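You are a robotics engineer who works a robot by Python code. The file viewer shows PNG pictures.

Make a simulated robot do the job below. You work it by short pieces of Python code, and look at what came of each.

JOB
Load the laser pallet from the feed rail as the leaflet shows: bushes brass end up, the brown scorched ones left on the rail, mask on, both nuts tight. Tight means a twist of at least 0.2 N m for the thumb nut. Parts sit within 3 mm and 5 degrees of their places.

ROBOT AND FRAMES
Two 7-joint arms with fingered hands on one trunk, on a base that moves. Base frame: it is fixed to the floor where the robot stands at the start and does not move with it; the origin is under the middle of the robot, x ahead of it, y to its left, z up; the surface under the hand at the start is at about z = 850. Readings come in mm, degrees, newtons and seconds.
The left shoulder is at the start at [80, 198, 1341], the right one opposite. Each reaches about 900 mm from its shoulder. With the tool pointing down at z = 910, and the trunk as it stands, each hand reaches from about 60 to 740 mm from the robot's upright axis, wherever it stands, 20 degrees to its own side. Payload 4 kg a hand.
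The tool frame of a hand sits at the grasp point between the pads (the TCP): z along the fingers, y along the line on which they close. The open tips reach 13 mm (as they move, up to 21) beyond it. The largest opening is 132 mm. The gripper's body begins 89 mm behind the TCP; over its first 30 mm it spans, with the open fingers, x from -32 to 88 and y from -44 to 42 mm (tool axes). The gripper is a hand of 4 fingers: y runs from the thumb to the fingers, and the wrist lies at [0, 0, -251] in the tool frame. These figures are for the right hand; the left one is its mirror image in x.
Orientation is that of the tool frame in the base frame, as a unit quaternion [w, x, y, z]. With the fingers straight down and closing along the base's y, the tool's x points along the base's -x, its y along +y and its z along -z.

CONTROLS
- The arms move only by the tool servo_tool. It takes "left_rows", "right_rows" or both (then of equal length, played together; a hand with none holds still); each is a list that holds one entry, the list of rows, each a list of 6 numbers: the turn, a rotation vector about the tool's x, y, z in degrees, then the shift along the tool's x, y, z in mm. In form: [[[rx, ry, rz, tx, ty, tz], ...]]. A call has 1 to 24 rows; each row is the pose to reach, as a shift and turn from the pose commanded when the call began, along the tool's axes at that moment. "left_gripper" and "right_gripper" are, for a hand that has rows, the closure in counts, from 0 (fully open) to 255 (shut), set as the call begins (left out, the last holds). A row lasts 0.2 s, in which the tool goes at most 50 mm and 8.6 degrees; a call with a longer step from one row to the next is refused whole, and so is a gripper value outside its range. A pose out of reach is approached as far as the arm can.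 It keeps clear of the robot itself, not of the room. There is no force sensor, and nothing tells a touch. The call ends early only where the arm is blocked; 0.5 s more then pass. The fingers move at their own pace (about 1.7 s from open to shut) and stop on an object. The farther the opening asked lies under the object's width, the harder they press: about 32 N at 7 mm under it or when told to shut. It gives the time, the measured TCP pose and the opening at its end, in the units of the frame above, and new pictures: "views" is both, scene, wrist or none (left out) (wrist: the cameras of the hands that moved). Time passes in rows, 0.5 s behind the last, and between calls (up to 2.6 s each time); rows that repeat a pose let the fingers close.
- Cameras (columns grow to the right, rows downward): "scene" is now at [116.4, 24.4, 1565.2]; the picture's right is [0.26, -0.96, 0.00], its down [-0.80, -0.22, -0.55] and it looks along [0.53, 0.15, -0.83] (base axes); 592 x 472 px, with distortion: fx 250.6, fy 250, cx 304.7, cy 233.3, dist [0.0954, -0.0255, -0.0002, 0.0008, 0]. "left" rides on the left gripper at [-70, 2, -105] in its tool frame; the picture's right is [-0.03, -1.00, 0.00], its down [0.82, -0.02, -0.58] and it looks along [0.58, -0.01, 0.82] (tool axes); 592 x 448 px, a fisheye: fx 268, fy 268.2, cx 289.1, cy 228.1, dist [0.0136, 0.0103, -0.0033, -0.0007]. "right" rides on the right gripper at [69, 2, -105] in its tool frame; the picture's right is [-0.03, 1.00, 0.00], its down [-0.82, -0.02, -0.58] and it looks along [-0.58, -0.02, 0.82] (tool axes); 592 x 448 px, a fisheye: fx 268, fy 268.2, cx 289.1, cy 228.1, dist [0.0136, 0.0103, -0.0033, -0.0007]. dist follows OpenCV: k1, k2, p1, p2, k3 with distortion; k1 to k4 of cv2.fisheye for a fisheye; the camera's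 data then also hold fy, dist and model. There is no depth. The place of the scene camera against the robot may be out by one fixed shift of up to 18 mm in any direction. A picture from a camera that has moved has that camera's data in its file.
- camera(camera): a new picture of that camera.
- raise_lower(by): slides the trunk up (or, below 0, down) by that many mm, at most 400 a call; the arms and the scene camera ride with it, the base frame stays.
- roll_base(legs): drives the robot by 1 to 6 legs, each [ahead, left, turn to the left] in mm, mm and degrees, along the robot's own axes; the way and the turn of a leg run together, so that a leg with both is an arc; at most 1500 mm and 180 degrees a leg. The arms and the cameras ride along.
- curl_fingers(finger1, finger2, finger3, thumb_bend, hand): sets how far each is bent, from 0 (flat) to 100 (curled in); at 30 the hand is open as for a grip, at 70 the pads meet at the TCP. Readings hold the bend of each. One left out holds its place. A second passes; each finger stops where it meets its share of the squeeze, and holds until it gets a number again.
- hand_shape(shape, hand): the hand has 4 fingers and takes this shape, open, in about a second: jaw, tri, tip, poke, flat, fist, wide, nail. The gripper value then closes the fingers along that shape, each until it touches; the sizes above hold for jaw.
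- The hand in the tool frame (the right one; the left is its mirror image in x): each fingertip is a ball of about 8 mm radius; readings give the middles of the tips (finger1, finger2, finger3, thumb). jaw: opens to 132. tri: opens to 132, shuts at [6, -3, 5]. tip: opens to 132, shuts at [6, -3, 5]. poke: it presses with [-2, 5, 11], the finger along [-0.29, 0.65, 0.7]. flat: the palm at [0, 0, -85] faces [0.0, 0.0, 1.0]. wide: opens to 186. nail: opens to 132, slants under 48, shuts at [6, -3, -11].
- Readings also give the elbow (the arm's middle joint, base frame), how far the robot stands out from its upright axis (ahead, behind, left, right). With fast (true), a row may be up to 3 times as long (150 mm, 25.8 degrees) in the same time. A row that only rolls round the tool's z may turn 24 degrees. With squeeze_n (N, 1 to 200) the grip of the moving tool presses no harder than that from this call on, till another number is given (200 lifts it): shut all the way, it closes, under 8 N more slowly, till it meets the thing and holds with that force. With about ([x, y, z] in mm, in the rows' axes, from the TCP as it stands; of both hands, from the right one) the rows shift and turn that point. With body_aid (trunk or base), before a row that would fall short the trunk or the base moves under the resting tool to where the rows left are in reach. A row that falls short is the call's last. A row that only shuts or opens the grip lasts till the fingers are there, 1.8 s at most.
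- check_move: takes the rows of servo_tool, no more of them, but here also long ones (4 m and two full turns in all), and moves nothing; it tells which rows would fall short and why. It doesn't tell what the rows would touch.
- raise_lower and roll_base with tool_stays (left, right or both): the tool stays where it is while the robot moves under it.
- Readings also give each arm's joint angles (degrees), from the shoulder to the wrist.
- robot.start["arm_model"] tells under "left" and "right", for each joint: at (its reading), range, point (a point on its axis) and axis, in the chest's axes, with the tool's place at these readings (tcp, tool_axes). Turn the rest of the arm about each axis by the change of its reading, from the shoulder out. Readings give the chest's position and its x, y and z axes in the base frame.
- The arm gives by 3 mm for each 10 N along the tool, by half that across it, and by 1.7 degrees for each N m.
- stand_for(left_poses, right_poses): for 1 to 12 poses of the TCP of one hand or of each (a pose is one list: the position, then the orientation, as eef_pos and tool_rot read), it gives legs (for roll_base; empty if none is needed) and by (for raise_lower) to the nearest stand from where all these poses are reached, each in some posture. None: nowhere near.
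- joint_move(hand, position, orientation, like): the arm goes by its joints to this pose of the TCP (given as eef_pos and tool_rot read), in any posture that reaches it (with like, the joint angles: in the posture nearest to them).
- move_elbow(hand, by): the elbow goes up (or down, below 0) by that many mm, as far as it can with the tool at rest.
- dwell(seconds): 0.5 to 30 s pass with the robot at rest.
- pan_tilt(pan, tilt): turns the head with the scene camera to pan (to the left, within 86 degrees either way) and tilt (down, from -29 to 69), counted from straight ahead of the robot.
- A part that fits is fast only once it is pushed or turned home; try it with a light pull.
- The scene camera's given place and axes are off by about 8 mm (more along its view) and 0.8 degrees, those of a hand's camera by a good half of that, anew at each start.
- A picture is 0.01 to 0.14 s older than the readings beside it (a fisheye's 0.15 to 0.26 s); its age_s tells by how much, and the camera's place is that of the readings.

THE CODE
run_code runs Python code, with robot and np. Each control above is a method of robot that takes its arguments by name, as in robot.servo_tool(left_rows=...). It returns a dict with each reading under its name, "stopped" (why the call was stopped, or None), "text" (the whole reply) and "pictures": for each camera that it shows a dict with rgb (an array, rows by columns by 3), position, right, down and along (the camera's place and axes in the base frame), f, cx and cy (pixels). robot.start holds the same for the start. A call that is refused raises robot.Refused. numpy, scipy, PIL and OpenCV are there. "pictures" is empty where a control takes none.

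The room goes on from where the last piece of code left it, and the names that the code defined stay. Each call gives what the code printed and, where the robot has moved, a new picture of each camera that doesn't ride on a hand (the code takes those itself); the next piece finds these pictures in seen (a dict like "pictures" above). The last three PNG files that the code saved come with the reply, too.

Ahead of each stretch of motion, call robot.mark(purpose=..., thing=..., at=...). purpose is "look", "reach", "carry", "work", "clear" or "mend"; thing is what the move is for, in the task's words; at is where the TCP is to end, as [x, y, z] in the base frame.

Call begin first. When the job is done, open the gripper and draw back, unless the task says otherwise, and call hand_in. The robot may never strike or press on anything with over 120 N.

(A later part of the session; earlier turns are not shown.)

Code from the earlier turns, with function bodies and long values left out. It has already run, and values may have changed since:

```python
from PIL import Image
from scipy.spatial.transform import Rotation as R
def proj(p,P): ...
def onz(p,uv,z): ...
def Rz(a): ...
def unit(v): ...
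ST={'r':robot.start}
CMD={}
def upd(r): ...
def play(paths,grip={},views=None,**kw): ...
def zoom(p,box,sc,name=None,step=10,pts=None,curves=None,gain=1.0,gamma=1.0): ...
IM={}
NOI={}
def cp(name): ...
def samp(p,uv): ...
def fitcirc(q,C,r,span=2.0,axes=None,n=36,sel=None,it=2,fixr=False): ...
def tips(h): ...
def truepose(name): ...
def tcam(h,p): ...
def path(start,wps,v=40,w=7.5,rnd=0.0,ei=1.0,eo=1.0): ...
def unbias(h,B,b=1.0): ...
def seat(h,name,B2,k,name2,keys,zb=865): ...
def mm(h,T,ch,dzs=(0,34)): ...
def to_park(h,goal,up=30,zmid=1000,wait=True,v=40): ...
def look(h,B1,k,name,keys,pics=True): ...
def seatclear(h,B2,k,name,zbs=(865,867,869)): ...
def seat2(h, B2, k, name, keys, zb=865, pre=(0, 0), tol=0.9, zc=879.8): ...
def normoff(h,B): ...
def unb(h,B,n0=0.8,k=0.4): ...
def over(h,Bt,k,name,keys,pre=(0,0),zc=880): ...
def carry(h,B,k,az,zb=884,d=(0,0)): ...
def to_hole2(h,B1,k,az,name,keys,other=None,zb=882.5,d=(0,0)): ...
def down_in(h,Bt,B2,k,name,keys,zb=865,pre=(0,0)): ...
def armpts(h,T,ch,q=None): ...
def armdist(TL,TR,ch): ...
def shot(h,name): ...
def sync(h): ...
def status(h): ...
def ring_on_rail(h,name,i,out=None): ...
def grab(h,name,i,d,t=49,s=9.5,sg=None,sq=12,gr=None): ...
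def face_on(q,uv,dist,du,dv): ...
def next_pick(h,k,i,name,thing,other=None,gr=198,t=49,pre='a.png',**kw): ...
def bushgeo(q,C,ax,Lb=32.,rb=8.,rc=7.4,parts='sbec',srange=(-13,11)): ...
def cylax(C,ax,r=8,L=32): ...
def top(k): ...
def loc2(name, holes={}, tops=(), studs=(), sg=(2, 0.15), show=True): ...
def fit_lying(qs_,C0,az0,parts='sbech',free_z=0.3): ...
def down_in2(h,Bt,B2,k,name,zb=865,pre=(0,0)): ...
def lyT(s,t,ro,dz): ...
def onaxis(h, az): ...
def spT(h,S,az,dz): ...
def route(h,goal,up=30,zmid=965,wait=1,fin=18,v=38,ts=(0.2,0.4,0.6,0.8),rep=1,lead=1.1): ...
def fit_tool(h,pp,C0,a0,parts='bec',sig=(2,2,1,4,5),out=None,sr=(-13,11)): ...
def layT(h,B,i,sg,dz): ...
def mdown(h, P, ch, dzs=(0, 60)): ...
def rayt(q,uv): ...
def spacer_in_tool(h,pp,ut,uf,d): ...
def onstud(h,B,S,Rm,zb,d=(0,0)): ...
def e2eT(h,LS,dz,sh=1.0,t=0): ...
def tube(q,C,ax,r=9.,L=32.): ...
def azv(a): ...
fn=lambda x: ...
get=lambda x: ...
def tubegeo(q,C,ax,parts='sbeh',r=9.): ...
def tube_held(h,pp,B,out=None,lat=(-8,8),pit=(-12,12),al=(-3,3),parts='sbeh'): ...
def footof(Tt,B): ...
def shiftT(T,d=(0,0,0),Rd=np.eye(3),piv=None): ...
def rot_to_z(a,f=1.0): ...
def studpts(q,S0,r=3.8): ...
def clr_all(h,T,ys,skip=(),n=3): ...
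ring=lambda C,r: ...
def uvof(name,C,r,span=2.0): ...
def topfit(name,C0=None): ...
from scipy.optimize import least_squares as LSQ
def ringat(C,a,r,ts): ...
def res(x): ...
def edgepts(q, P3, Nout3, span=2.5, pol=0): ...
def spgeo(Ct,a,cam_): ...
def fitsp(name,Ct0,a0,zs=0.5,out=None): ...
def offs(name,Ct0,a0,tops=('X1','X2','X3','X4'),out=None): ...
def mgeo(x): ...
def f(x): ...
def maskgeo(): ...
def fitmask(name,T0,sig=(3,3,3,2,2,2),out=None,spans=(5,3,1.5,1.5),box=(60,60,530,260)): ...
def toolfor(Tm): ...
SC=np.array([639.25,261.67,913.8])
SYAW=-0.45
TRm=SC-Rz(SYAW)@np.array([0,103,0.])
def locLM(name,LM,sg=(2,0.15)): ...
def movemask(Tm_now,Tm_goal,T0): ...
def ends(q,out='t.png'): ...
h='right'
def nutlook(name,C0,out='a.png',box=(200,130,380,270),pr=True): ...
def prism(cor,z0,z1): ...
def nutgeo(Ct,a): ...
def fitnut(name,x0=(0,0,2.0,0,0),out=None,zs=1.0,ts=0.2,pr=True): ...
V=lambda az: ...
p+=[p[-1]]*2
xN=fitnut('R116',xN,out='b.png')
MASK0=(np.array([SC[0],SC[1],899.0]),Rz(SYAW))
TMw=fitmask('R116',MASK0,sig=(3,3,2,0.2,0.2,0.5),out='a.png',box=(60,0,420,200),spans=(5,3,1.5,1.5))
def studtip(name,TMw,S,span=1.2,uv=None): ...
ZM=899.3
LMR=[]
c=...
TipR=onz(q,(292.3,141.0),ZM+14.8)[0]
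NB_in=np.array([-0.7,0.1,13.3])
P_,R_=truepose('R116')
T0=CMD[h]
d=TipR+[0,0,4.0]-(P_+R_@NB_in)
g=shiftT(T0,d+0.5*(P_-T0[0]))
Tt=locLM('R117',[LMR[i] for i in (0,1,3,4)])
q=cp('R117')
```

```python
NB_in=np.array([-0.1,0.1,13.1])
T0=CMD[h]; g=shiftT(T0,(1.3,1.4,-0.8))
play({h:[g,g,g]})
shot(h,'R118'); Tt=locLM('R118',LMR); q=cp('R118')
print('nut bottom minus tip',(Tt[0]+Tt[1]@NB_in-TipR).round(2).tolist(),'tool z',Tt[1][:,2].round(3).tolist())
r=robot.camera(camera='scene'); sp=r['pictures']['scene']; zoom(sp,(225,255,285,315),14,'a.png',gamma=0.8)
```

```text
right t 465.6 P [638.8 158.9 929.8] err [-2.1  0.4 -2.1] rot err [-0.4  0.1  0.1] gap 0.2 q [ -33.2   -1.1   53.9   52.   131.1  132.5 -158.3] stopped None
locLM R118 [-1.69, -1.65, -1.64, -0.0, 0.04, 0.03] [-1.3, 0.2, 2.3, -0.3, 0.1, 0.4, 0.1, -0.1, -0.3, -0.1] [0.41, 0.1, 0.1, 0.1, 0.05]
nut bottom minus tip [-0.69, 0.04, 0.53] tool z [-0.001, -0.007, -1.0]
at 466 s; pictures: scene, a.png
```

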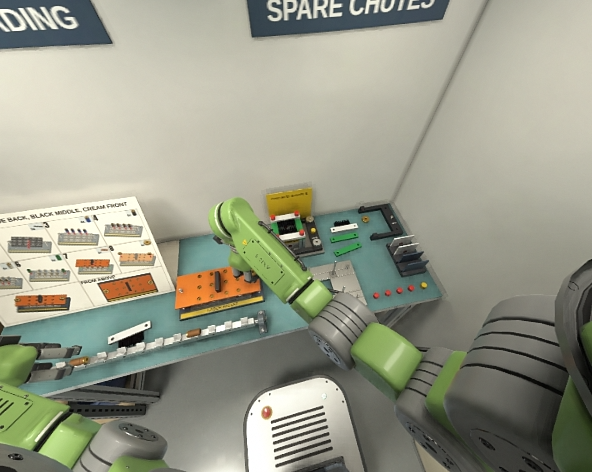

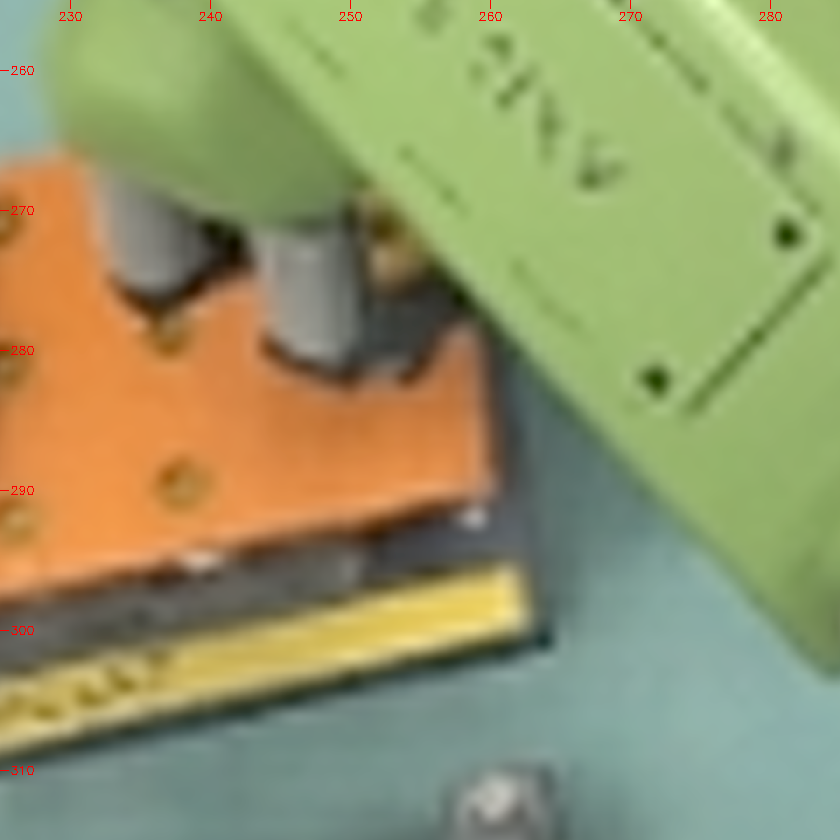

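```python
T0=CMD[h]
play({h:[shiftT(T0,(0.5,0,-z)) for z in (1.2,2.5,3.5,3.5)]})
def state(name,out='a.png',LM_=None,Tip=None):
    LM_=LMR if LM_ is None else LM_; Tip=TipR if Tip is None else Tip
    shot(h,name); Tt=locLM(name,LM_[1:]); q=cp(name)
    print('nut bottom minus tip (if not slipped)',(Tt[0]+Tt[1]@NB_in-Tip).round(2).tolist(), tips(h).tolist())
    x=fitnut(name,(0.1,0.35,0.9,0,0.03),zs=0.6)
    zoom(q,(245,165,335,250),10,out,gamma=0.6)
    return x
state('R119'); zoom(cp('R118'),(245,165,335,250),10,'t.png',gamma=0.6); fitnut('R118',(0.1,0.35,0.9,0,0.03),zs=0.6)
Image.fromarray(np.hstack([np.array(Image.open('t.png')),np.array(Image.open('a.png'))])).save('a.png')
```

```text
right t 466.5 P [639.3 158.6 927.8] err [-2.1  0.1 -0.6] rot err [-0.4 -0.1  0.1] gap 0.2 q [ -33.1   -1.    53.4   52.   131.5  131.8 -158. ] stopped None
locLM R119 [0.69, -0.82, -0.52, 0.03, 0.0, 0.04] [1.6, -0.2, -0.2, -0.1, -0.2, 0.7, -0.1, -0.1] [0.13, 0.09, 0.06, 0.15]
nut bottom minus tip (if not slipped) [1.77, 0.19, -0.16] [[17.7, 8.2, 5.5], [-18.3, 5.7, 3.5], [-18.1, -7.4, 5.2], [19.5, -4.8, 4.2]]
R119 nut top in tool [-2.05, 0.32, 4.14] tilt deg [1.8, 2.2] med 0.36
R118 nut top in tool [-1.71, 0.18, 3.77] tilt deg [1.2, -0.4] med 0.28
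at 467 s; pictures: scene, t.png, a.png
```

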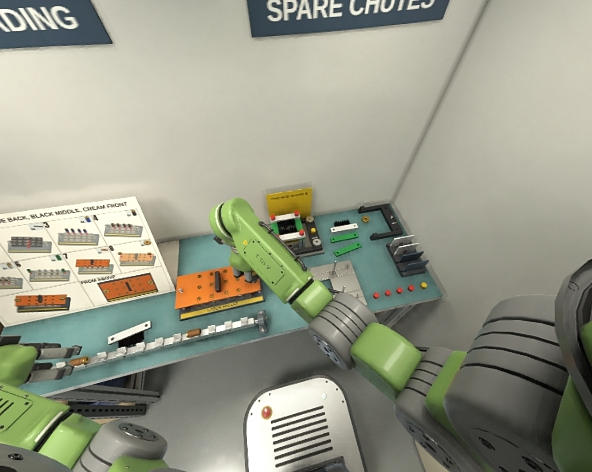

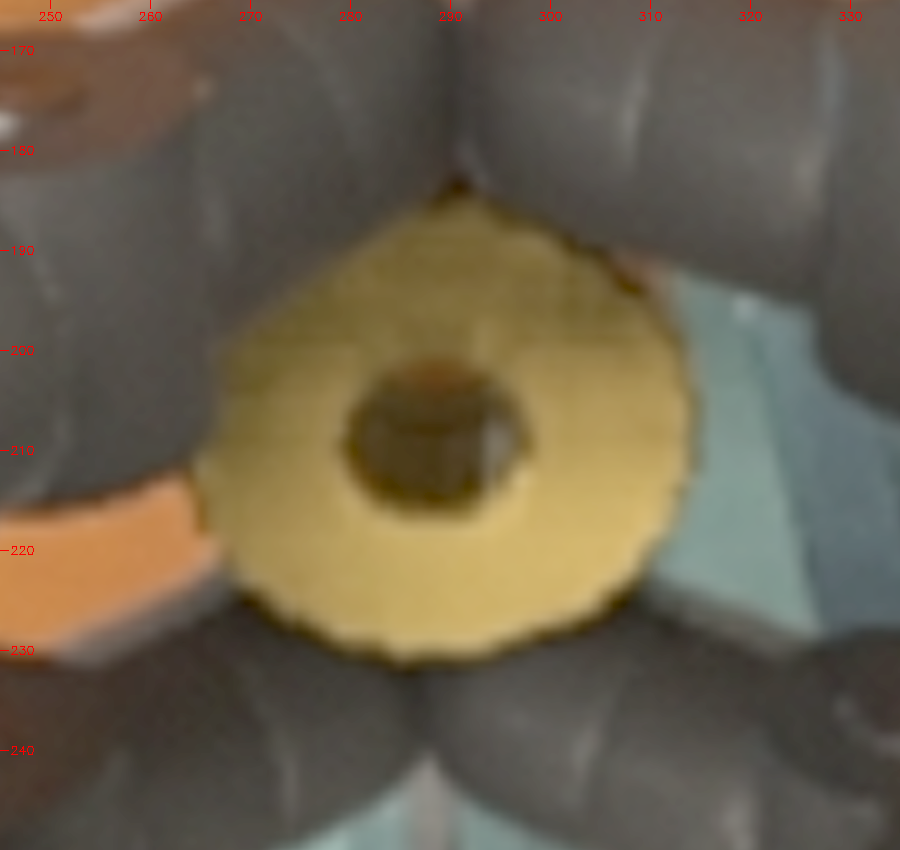

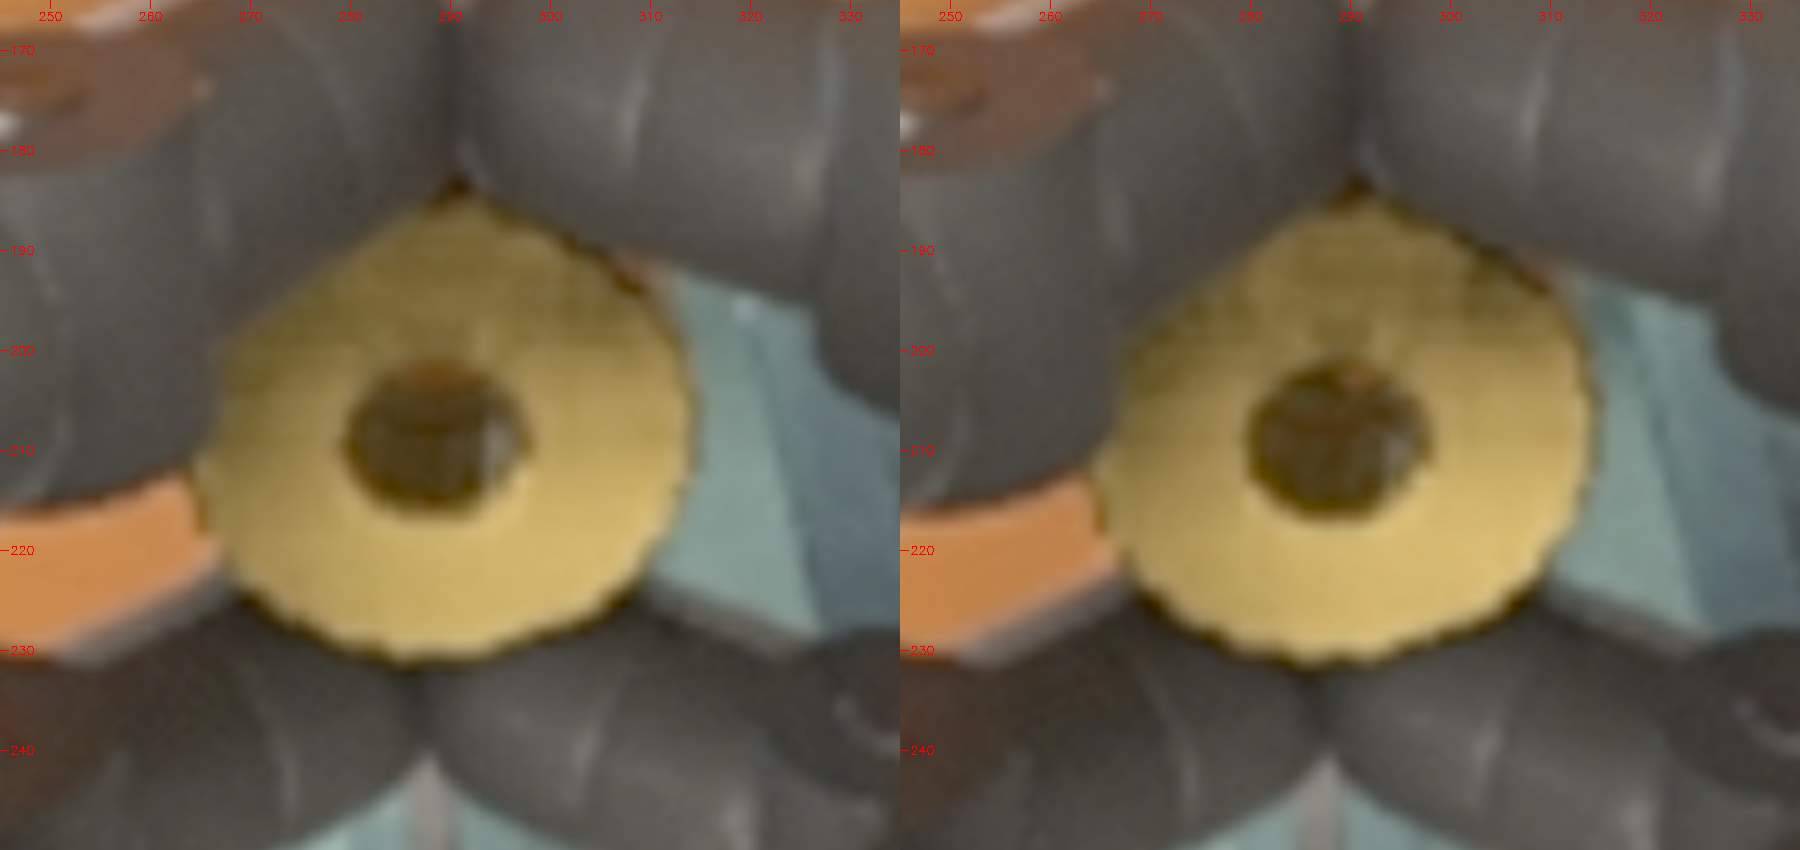

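```python
def medges(side):
    P=[];N=[]
    for s in (-1,1):
        v=np.arange(-112,113,2.5); P.append(np.c_[0*v+48.7*s,v,0*v]); N.append(np.c_[0*v+s,0*v,0*v])
    u=np.arange(-46,47,1.5); P.append(np.c_[u,0*u+116*side,0*u]); N.append(np.c_[0*u,0*u+side,0*u])
    return np.vstack(P),np.vstack(N)
def fitedges(name,T0,side=-1,sig=(3,3,2,0.12,0.12,0.2),out=None,pr=True):
    NOI[name]=np.zeros(6); q=cp(name); MP_,MN_=medges(side); x=np.zeros(6)
    piv=T0[0]+T0[1]@[0,103*side,0]
    def TT(x):
        Rd=R.from_rotvec(x[3:],degrees=True).as_matrix(); return (piv+Rd@(T0[0]-piv)+x[:3],Rd@T0[1])
    for span in (6,3,2):
        T=TT(x); P3=T[0]+MP_@T[1].T; N3=MN_@T[1].T
        uv=proj(q,P3); un=proj(q,P3+0.3*N3)-uv; un/=np.linalg.norm(un,axis=1)[:,None]+1e-12
        s=np.linspace(-span-4,span+4,81); E=uv.copy(); ok=np.zeros(len(uv),bool); ds=s[1]-s[0]
        for k,(u,n) in enumerate(zip(uv,un)):
            if not(12<u[0]<580 and 12<u[1]<330 and np.hypot(u[0]-289,u[1]-228)<285): continue
            v=samp(q,u+s[:,None]*n).astype(float); g=np.convolve(-np.gradient(v[:,0],s),np.ones(5)/5,'same')
            i=np.argmax(np.where(np.abs(s)<=span,g,-99)); a=v[i-int(3.2/ds)]; b=v[i+int(3.2/ds)]
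            ok[k]=a[0]>1.12*a[1] and a[0]>1.5*a[2] and a[0]>110 and b[0]<b[1]+6 and g[i]>12 and abs(s[i])<span-0.1
            E[k]=u+s[i]*n
        def f(x):
            T=TT(x); return np.r_[((proj(q,T[0]+MP_[ok]@T[1].T)-E[ok])*un[ok]).sum(1)/0.5,x/np.array(sig)]
        s_=LSQ(f,x,loss='soft_l1',f_scale=1.0); x=s_.x
    T=TT(x); n=len(np.arange(-112,113,2.5))
    if pr: print(name,'x',x.round(2).tolist(),'n',ok[:n].sum(),ok[n:2*n].sum(),ok[2*n:].sum(),'med',(np.median(np.abs(s_.fun[:-6]))*0.5).round(2))
    if out: zoom(q,(40,0,480,280),3,out,step=40,pts=proj(q,T[0]+MP_[ok]@T[1].T))
    return T
T6=fitedges('R116',MASK0,out='a.png'); q=cp('R116')
tip=onz(q,(292.3,141.0),(T6[0]+T6[1]@[0,-103,14.8])[2])[0]; TipM=T6[1].T@(tip-T6[0]); print('tip in mask',TipM.round(2).tolist())
def relnut(name,side=-1,TipM_=None,out=None):
    TipM_=TipM if TipM_ is None else TipM_
    T=fitedges(name,MASK0,side,out=out); P_,R_=truepose(name)
    d=T[1].T@(P_+R_@NB_in-T[0])-TipM_; print('   nut bottom minus tip',d.round(2).tolist(),'reading',P_.round(1).tolist()); return d
for n in ('R117','R118'): relnut(n)
relnut('R119',out='b.png');
```

```text
R116 x [0.87, -0.19, 2.51, -0.02, 0.01, 0.03] n 33 23 36 med 0.02
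tip in mask [-0.3, -103.69, 14.8]
R117 x [0.81, 1.07, 3.03, -0.05, 0.04, -0.05] n 51 24 10 med 0.05
   nut bottom minus tip [-1.43, -1.51, 2.21] reading [637.5, 157.8, 932.1]
R118 x [1.64, 1.51, 1.11, -0.02, 0.01, -0.04] n 54 24 9 med 0.03
   nut bottom minus tip [-0.12, -0.59, 1.37] reading [639.6, 159.1, 929.4]
R119 x [0.14, 1.02, 1.88, 0.04, -0.07, -0.12] n 52 24 8 med 0.07
   nut bottom minus tip [1.47, -0.76, -1.21] reading [639.7, 158.4, 927.6]
at 467 s; pictures: a.png, b.png
```

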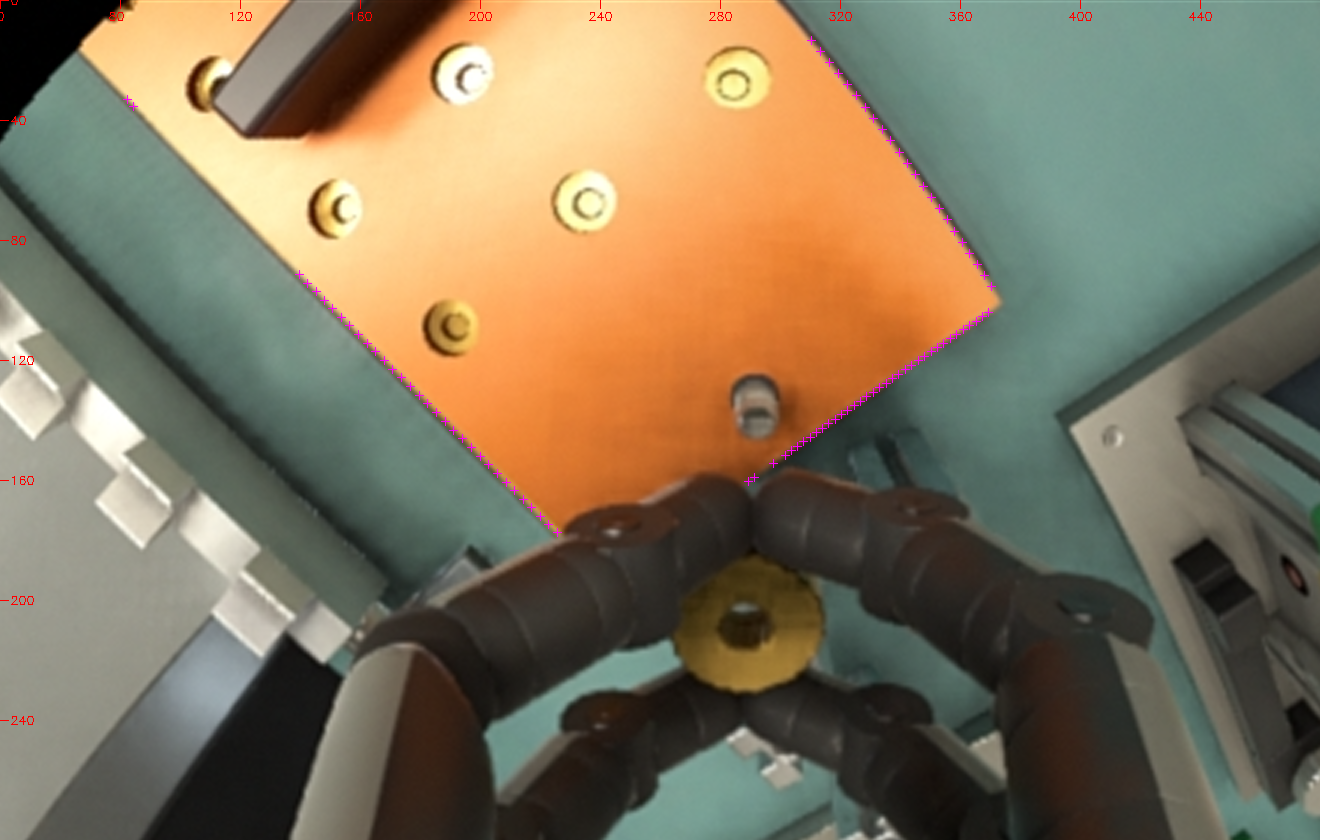

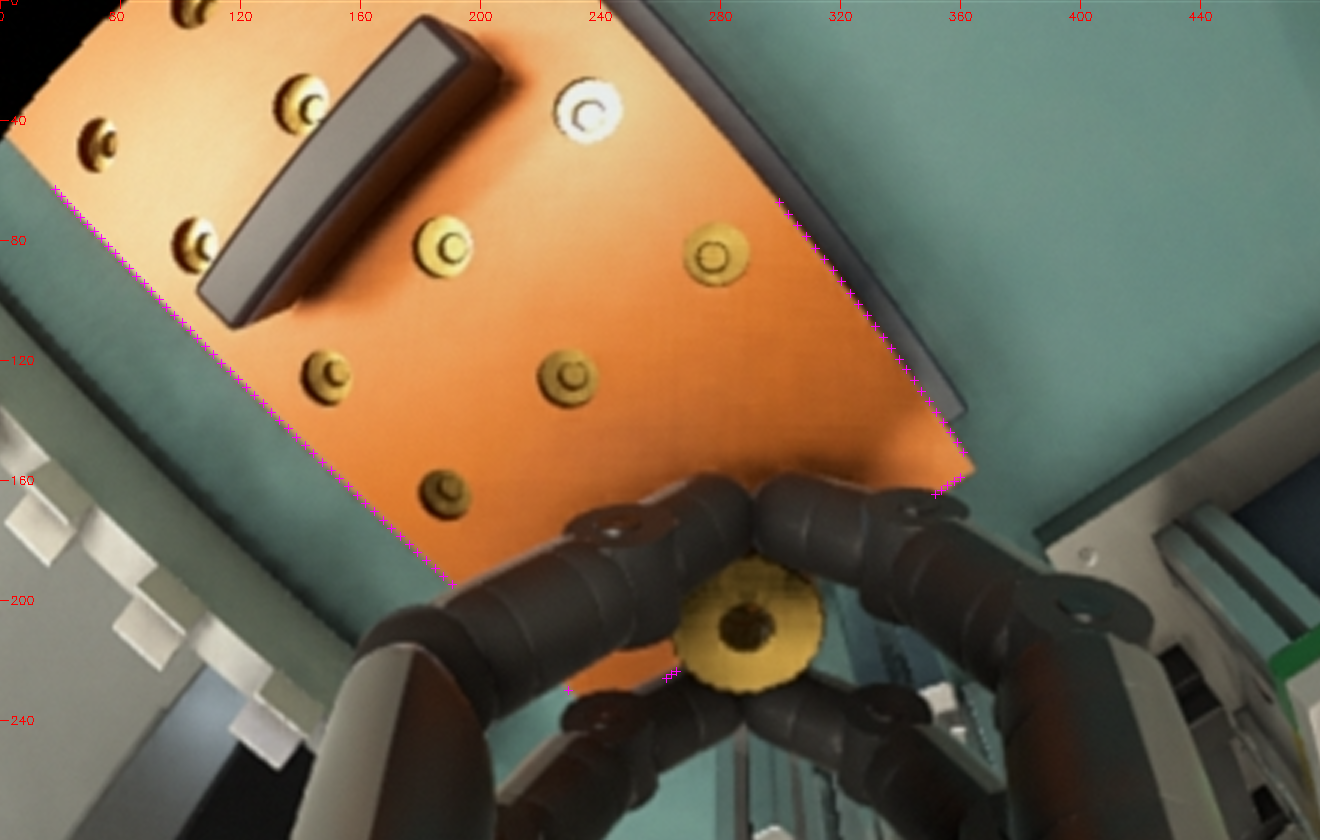

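```python
T0=CMD[h]
play({h:[shiftT(T0,(-1.3,0.7,-z)) for z in (0.3,1.2,2.0,2.0)]})
def nutpx(name):
    q=tcam('right',IM[name]['p']); c=fitcirc(q,np.array([0.1,0.35,0.9]),4.75,span=2.0,it=3); c2=fitcirc(q,c[0],13.05,span=1.5,sel=np.r_[30:221:6],it=3)
    return c[0].round(2).tolist(),round(c[1],2),c2[0].round(2).tolist(),round(c2[1],2)
def st2(name,side=-1,TipM_=None,prev=None):
    shot(h,name); d=relnut(name,side,TipM_); print('   in hand',nutpx(name),tips(h).tolist())
    zoom(cp(name),(245,165,335,250),9,'a.png',gamma=0.6)
    if prev:
        zoom(cp(prev),(245,165,335,250),9,'t.png',gamma=0.6); A_=np.hstack([np.array(Image.open('t.png')),np.array(Image.open('a.png'))]); Image.fromarray(A_).save('t.png')
        import os; os.remove('a.png')
    return d
print(nutpx('R118'),nutpx('R119'))
st2('R120',prev='R119');
```

```text
right t 467.4 P [638.1 159.8 925. ] err [-2.   0.6 -1.4] rot err [-0.4 -0.1  0.1] gap 0.2 q [ -33.3   -0.9   52.9   52.1  131.8  131.4 -157.5] stopped None
([0.2, 0.24, 0.9], 4.84, [-0.1, 0.21, 0.9], 12.97) ([0.02, 0.34, 0.9], 4.86, [0.0, 0.01, 0.9], 13.21)
R120 x [1.09, 0.67, 1.21, -0.02, -0.0, -0.08] n 51 25 5 med 0.06
   nut bottom minus tip [-0.83, -0.04, -4.27] reading [638.4, 158.8, 923.8]
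   in hand ([-0.07, 0.5, 0.9], 4.93, [-0.18, 0.07, 0.9], 13.45) [[17.7, 8.2, 5.5], [-18.3, 5.7, 3.5], [-18.1, -7.4, 5.2], [19.5, -4.8, 4.2]]
at 467 s; pictures: scene, t.png
```

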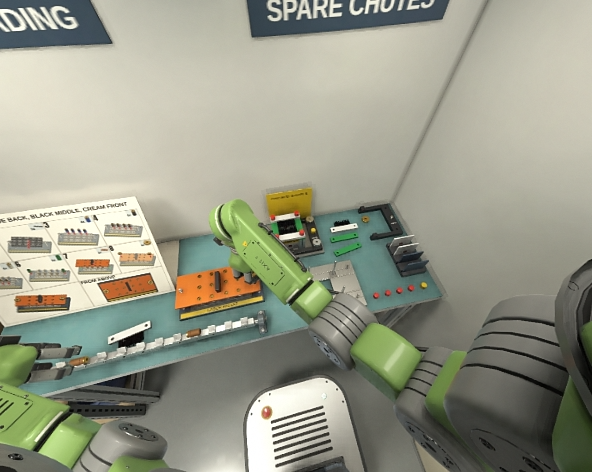

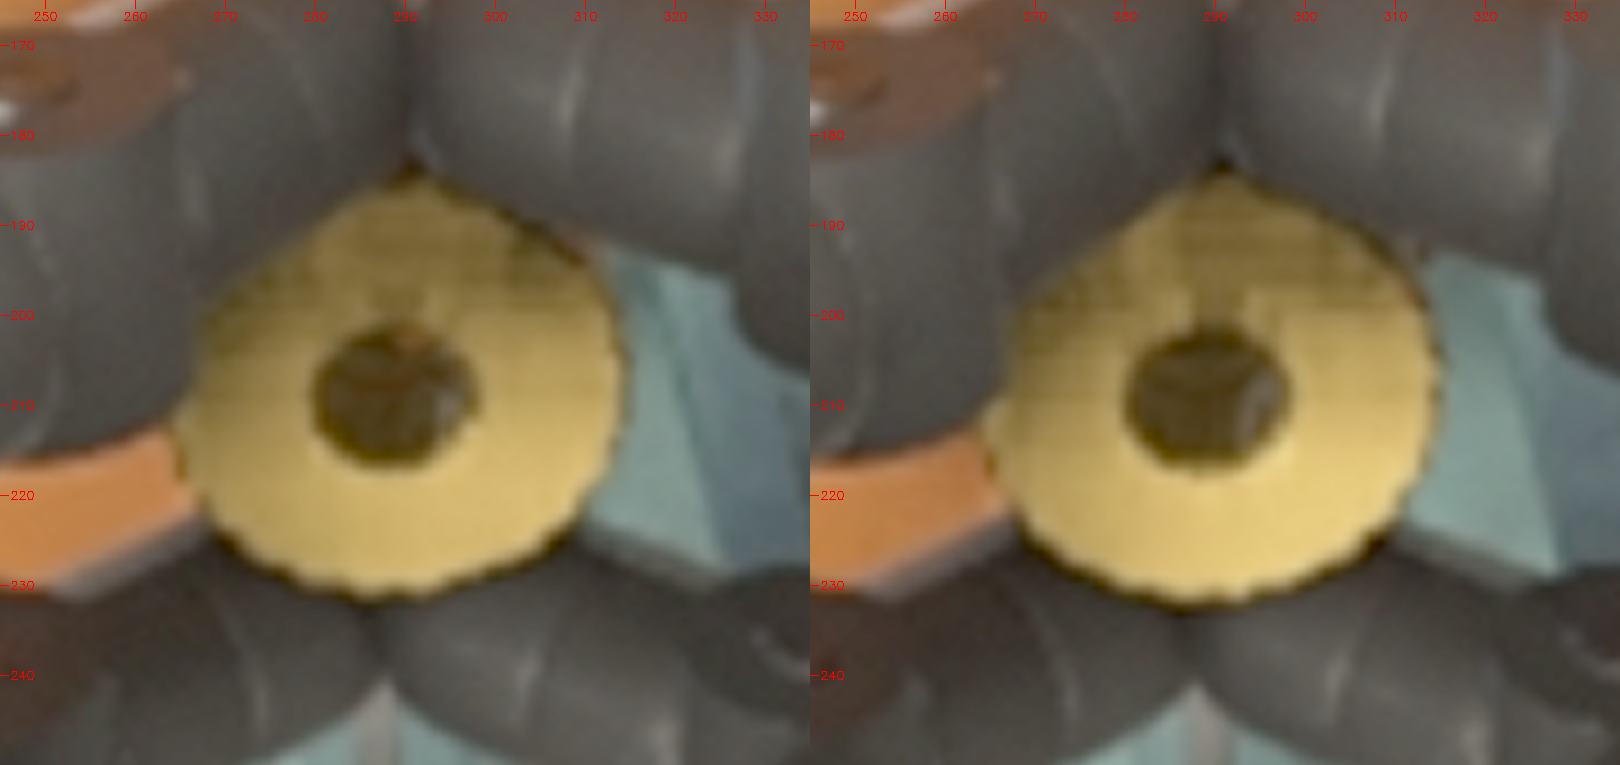

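```python
try:
    print(robot.check_move(right_rows=[[[0,0,20*i,0,0,0.08*i] for i in range(1,16)]])['text'][:300])
except Exception as e: print(e)
def spin(deg,dz=0.0,step=20,grip=None,pre=[],hold=1,**kw):
    n=int(np.ceil(abs(deg)/step)); w=np.ones(n+1); w[0]=w[-1]=0.5; f=np.cumsum(w)/w.sum()
    rows=list(pre)+[[0,0,float(deg*t),0,0,float(dz*t)] for t in f]; rows+=[rows[-1]]*hold
    if grip is not None: kw['right_gripper']=grip
    r=robot.servo_tool(right_rows=[rows],**kw); upd(r)
    T0=CMD['right']; CMD['right']=(T0[0]+T0[1]@np.array([0,0,dz]),T0[1]@Rz(deg))
    if r['stopped']: print('STOPPED',r['stopped'],r['text'][:400])
    status('right'); return r
robot.mark(purpose='work',thing='first brass thumb nut',at=[638,159,913])
try:
    spin(300,1.2)
except robot.Refused as e:
    print('refused',e)
```

```text
every row is in reach
right fingertips at the last pose, as now bent (base frame): [[640.0, 180.0, 919.0], [651.0, 145.0, 920.0], [639.0, 140.0, 919.0], [627.0, 175.0, 920.0]]
right t 471.3 P [638.3 160.2 924.6] err [-1.8  1.  -0.6] rot err [-0.1 -0.1  0.2] gap 0.2 q [-33.3  17.8   9.9  85.7 118.6 149.3 129.2] stopped None
at 471 s; pictures: scene
```

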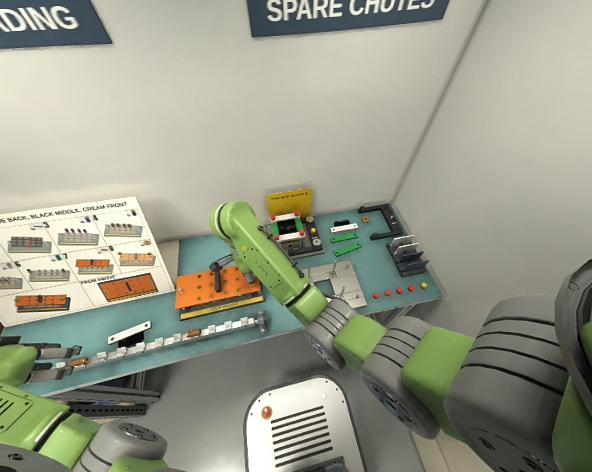

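```python
st2('R121',prev='R120'); print(ST['r']["right joints allow a turn about the tool's z of"],ST['r']['chest position'])
Image.fromarray(cp('R121')['rgb']).resize((1184,896),Image.BICUBIC).save('b.png')
```

```text
R121 x [0.01, 0.42, 2.2, -0.08, -0.06, 0.09] n 5 49 12 med 0.1
   nut bottom minus tip [0.49, 0.77, -4.92] reading [638.5, 159.2, 924.2]
   in hand ([0.95, 0.05, 0.9], 4.79, [1.33, -0.73, 0.9], 13.54) [[17.7, 7.3, 5.4], [-18.3, 6.3, 2.6], [-18.8, -8.0, 5.2], [19.5, -4.8, 4.2]]
[40.0, -320.0] [177.5, 112.3, 1380.2]
at 471 s; pictures: t.png, b.png
```

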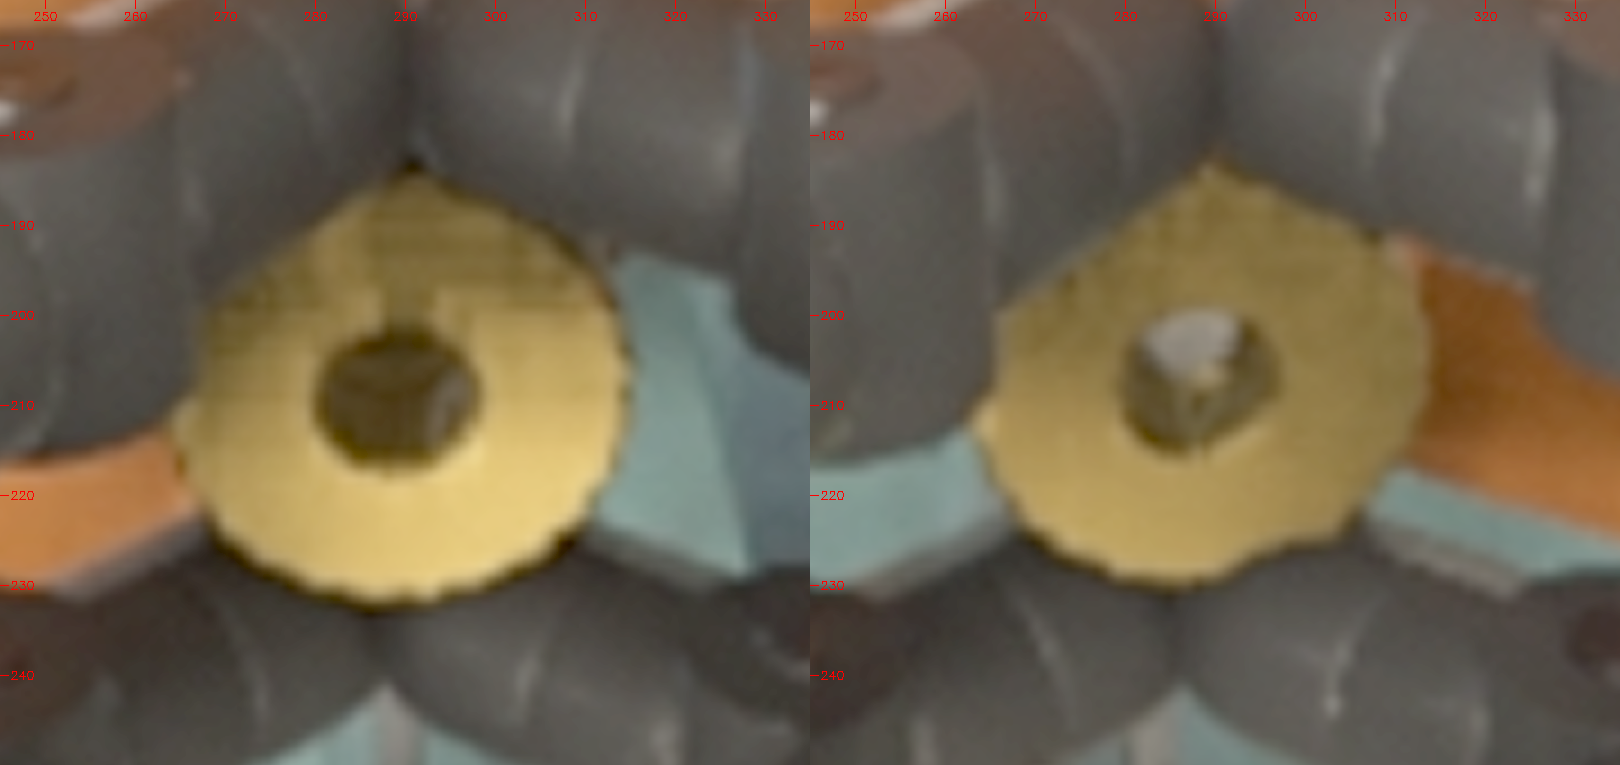

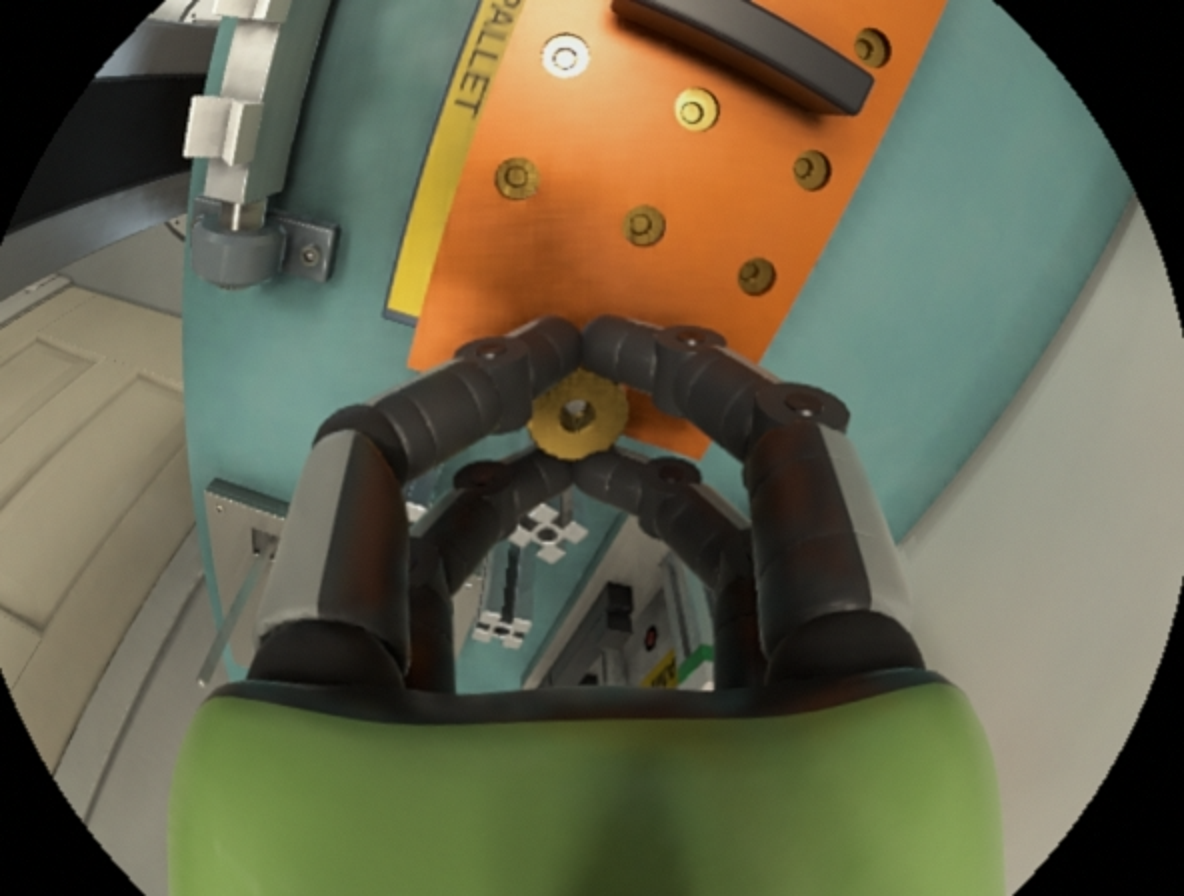

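```python
Z6=[0,0,0,0,0,0]
spin(-290,0,step=23,grip=220,pre=[Z6,Z6],hold=2)
def nuth(name,side=-1,TipM_=None,out='a.png',z0=None):
    TipM_=TipM if TipM_ is None else TipM_
    shot(h,name); T=fitedges(name,MASK0,side); q=cp(name); P_,R_=truepose(name)
    S=T[0]+T[1]@TipM_
    # nut top height from its bore lying on the stud's axis
    best=None
    for z in (np.arange(-4,13,2.) if z0 is None else [z0]):
        c=fitcirc(q,S+[0,0,z],4.78,span=1.5,fixr=True,it=3); c2=fitcirc(q,c[0],13.05,span=1.0,fixr=True,sel=None,it=2)
        sc=gring(q,c[0])
        if best is None or sc>best[0]: best=(sc,c,c2)
    sc,c,c2=best; C=0.5*(c[0]+c2[0]); d=unit(C-q['position']); t=((S-q['position'])[:2]@d[:2])/(d[:2]@d[:2]); X=q['position']+t*d
    print(name,'nut top above stud tip %.2f'%(X[2]-S[2]),'side miss',(X-S)[:2].round(2).tolist(),'| TCP minus tip',(P_-S).round(2).tolist(),'| TCP above nut top %.1f'%(P_[2]-X[2]))
    if out: zoom(q,(235,155,345,260),9,out,gamma=0.6,pts=proj(q,np.vstack([ring(X,4.78),ring(X,13.05),ring(S,3)])))
    return X[2]-S[2],P_-S
def gring(q,C):
    a=np.linspace(0,6.283,48,endpoint=False); n=np.c_[np.cos(a),np.sin(a),0*a]; s=0
    for r in (4.78,13.05):
        s+=np.median(np.linalg.norm(samp(q,proj(q,C+(r+0.6)*n)).astype(float)-samp(q,proj(q,C+(r-0.6)*n)),axis=1))
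    return s
nuth('R122'); print(tips(h))
```

```text
right t 475.7 P [637.4 159.  925.4] err [-2.7 -0.2  0.2] rot err [-0.1  0.1  0.5] gap 17.8 q [ -33.4   -1.    52.1   53.3  131.6  131.9 -148. ] stopped None
R122 x [0.46, 0.56, 3.25, -0.05, 0.02, -0.15] n 53 19 11 med 0.09
R122 nut top above stud tip 4.32 side miss [-0.1, 0.1] | TCP minus tip [-1.38, 0.63, 7.68] | TCP above nut top 3.4
[[ 18.1  16.9   5.1]
 [-17.3  17.3   5. ]
 [-17.2 -16.7   5.3]
 [ 19.3 -17.3   4.9]]
at 476 s; pictures: scene, a.png
```

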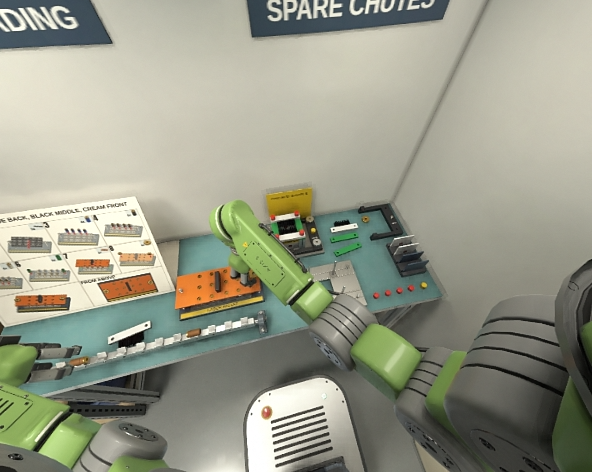

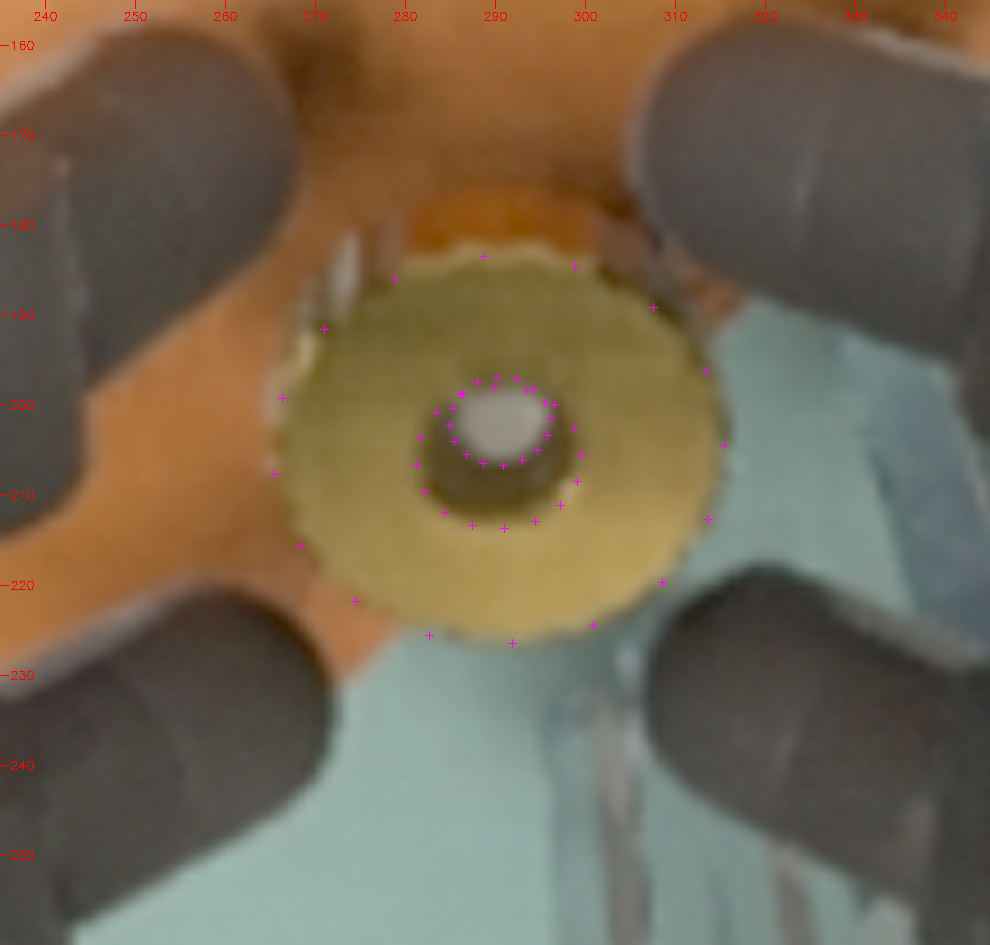

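```python
T0=CMD[h]; g=shiftT(T0,(1.1,-0.5,-2.8)); play({h:[g]})
r=robot.curl_fingers(finger1=72,finger2=72,finger3=72,thumb_bend=72,hand=h); upd(r); print(tips(h).tolist())
shot(h,'R123'); relnut('R123'); print(nutpx('R123'))
spin(290,2.3,step=23,hold=2); print(tips(h).tolist())
nuth('R124')
```

```text
right t 476.2 P [639.3 160.  921.2] err [-1.9  1.3 -1.2] rot err [-0.1  0.1  0.3] gap 17.8 q [ -33.3   -0.5   51.4   53.1  132.   131.2 -147.6] stopped None
[[18.5, 8.3, 4.1], [-18.0, 6.9, 4.1], [-17.6, -5.5, 3.7], [18.6, -5.8, 4.5]]
R123 x [1.45, 1.11, 2.14, 0.01, 0.01, -0.0] n 52 19 9 med 0.07
   nut bottom minus tip [-0.97, -0.55, -7.58] reading [638.6, 158.7, 921.5]
([1.16, -0.07, 0.9], 4.39, [1.03, 0.97, 0.9], 12.38)
right t 481.2 P [639.2 159.3 920. ] err [-2.   0.6 -0.1] rot err [-0.3  0.1  0. ] gap 0.1 q [-33.2  17.4  10.7  84.2 120.1 147.3 130.8] stopped None
[[18.3, 6.7, 4.4], [-18.0, 6.9, 4.1], [-17.6, -7.4, 4.2], [19.9, -4.4, 3.9]]
R124 x [-0.36, 1.44, 2.68, -0.03, 0.01, 0.22] n 5 48 5 med 0.09
R124 nut top above stud tip 3.52 side miss [-0.45, -0.17] | TCP minus tip [1.3, -0.68, 2.66] | TCP above nut top -0.9
at 481 s; pictures: scene, a.png
```

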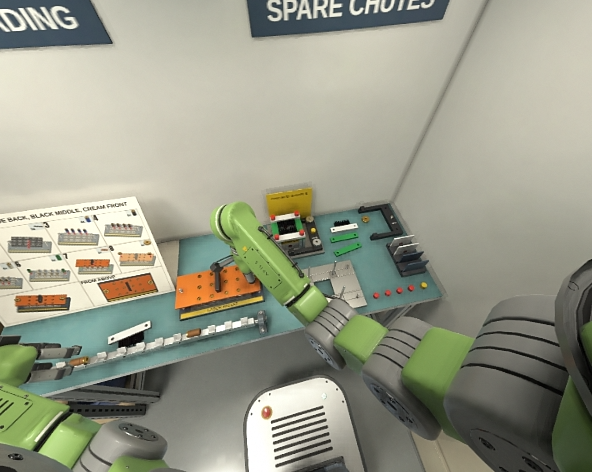

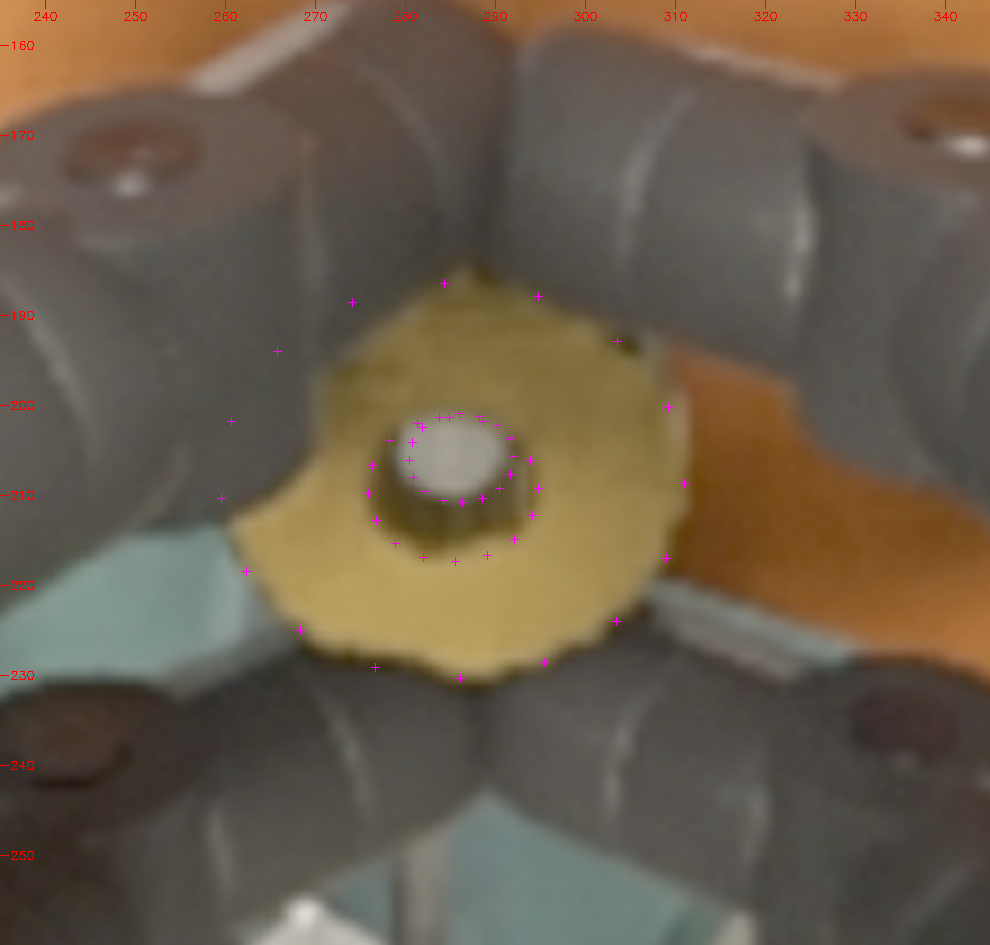

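```python
def nuth2(name,side=-1,TipM_=None,out='a.png',hz=None):
    TipM_=TipM if TipM_ is None else TipM_
    shot(h,name); T=fitedges(name,MASK0,side,pr=False); q=cp(name); P_,R_=truepose(name)
    S=T[0]+T[1]@TipM_
    ct=fitcirc(q,S,2.8,span=1.3,it=3,fixr=True); S2=ct[0]
    best=None
    for z in (np.arange(-4,8,1.) if hz is None else hz+np.array([-1,-0.5,0,0.5])):
        c=fitcirc(q,S2+[0,0,z],13.05,span=1.0,fixr=True,it=3,n=72)
        a=np.linspace(0,6.283,48,endpoint=False); n=np.c_[np.cos(a),np.sin(a),0*a]
        sc=np.percentile(np.linalg.norm(samp(q,proj(q,c[0]+13.65*n)).astype(float)-samp(q,proj(q,c[0]+12.45*n)),axis=1),35)
        if best is None or sc>best[0]: best=(sc,c)
    C=best[1][0]; d=unit(C-q['position']); t=((S2-q['position'])[:2]@d[:2])/(d[:2]@d[:2]); X=q['position']+t*d
    print(name,'nut top above tip %.2f'%(X[2]-S2[2]),'(tip fit shift',(S2-S)[:2].round(2).tolist(),'miss',(X-S2)[:2].round(2).tolist(),') TCP-tip',(P_-S2).round(2).tolist(),'TCP above nut %.1f'%(P_[2]-X[2]))
    if out: zoom(q,(245,165,335,250),6,out,gamma=0.6,pts=proj(q,np.vstack([ring(X,13.05),ring(S2,2.8)])))
    return X[2]-S2[2],P_-S2
def closeN(b=72):
    r=robot.curl_fingers(finger1=b,finger2=b,finger3=b,thumb_bend=b,hand=h); upd(r)
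spin(-302,0,step=23.5,grip=221,pre=[Z6,Z6],hold=1)
hz,off=nuth2('R125',out='a.png',hz=3.3)
closeN(); spin(318,1.1,step=23.5,hold=0); print(tips(h).tolist())
spin(-318,0,step=23.5,grip=221,pre=[Z6,Z6],hold=1)
hz,off=nuth2('R126',out='b.png',hz=hz-1)
```

```text
right t 485.1 P [638.9 160.4 919.2] err [-2.3  1.7 -0.9] rot err [-0.5 -0.   0.4] gap 17.8 q [ -33.3   -0.9   52.6   51.4  132.9  129.6 -158.7] stopped None
R125 nut top above tip 3.15 (tip fit shift [0.08, 0.26] miss [-0.23, 0.17] ) TCP-tip [0.31, 0.09, 1.93] TCP above nut -1.2
right t 489.8 P [639.1 157.9 917.6] err [-2.1 -0.8 -1.4] rot err [-0.2 -0.   0. ] gap 0.0 q [-33.2  17.8   9.2  85.3 120.3 147.3 146.8] stopped None
[[18.0, 6.9, 3.4], [-18.1, 8.8, 3.5], [-17.8, -4.4, 2.4], [19.2, -7.0, 5.2]]
right t 493.7 P [638.8 157.8 917.9] err [-2.4 -0.9 -1.1] rot err [-0.4  0.2  0.3] gap 16.1 q [ -33.1   -0.4   51.2   52.9  132.2  131.1 -159.7] stopped None
R126 nut top above tip 2.32 (tip fit shift [0.44, 0.39] miss [-0.16, 0.12] ) TCP-tip [-0.23, -0.93, 1.05] TCP above nut -1.3
at 494 s; pictures: scene, a.png, b.png
```

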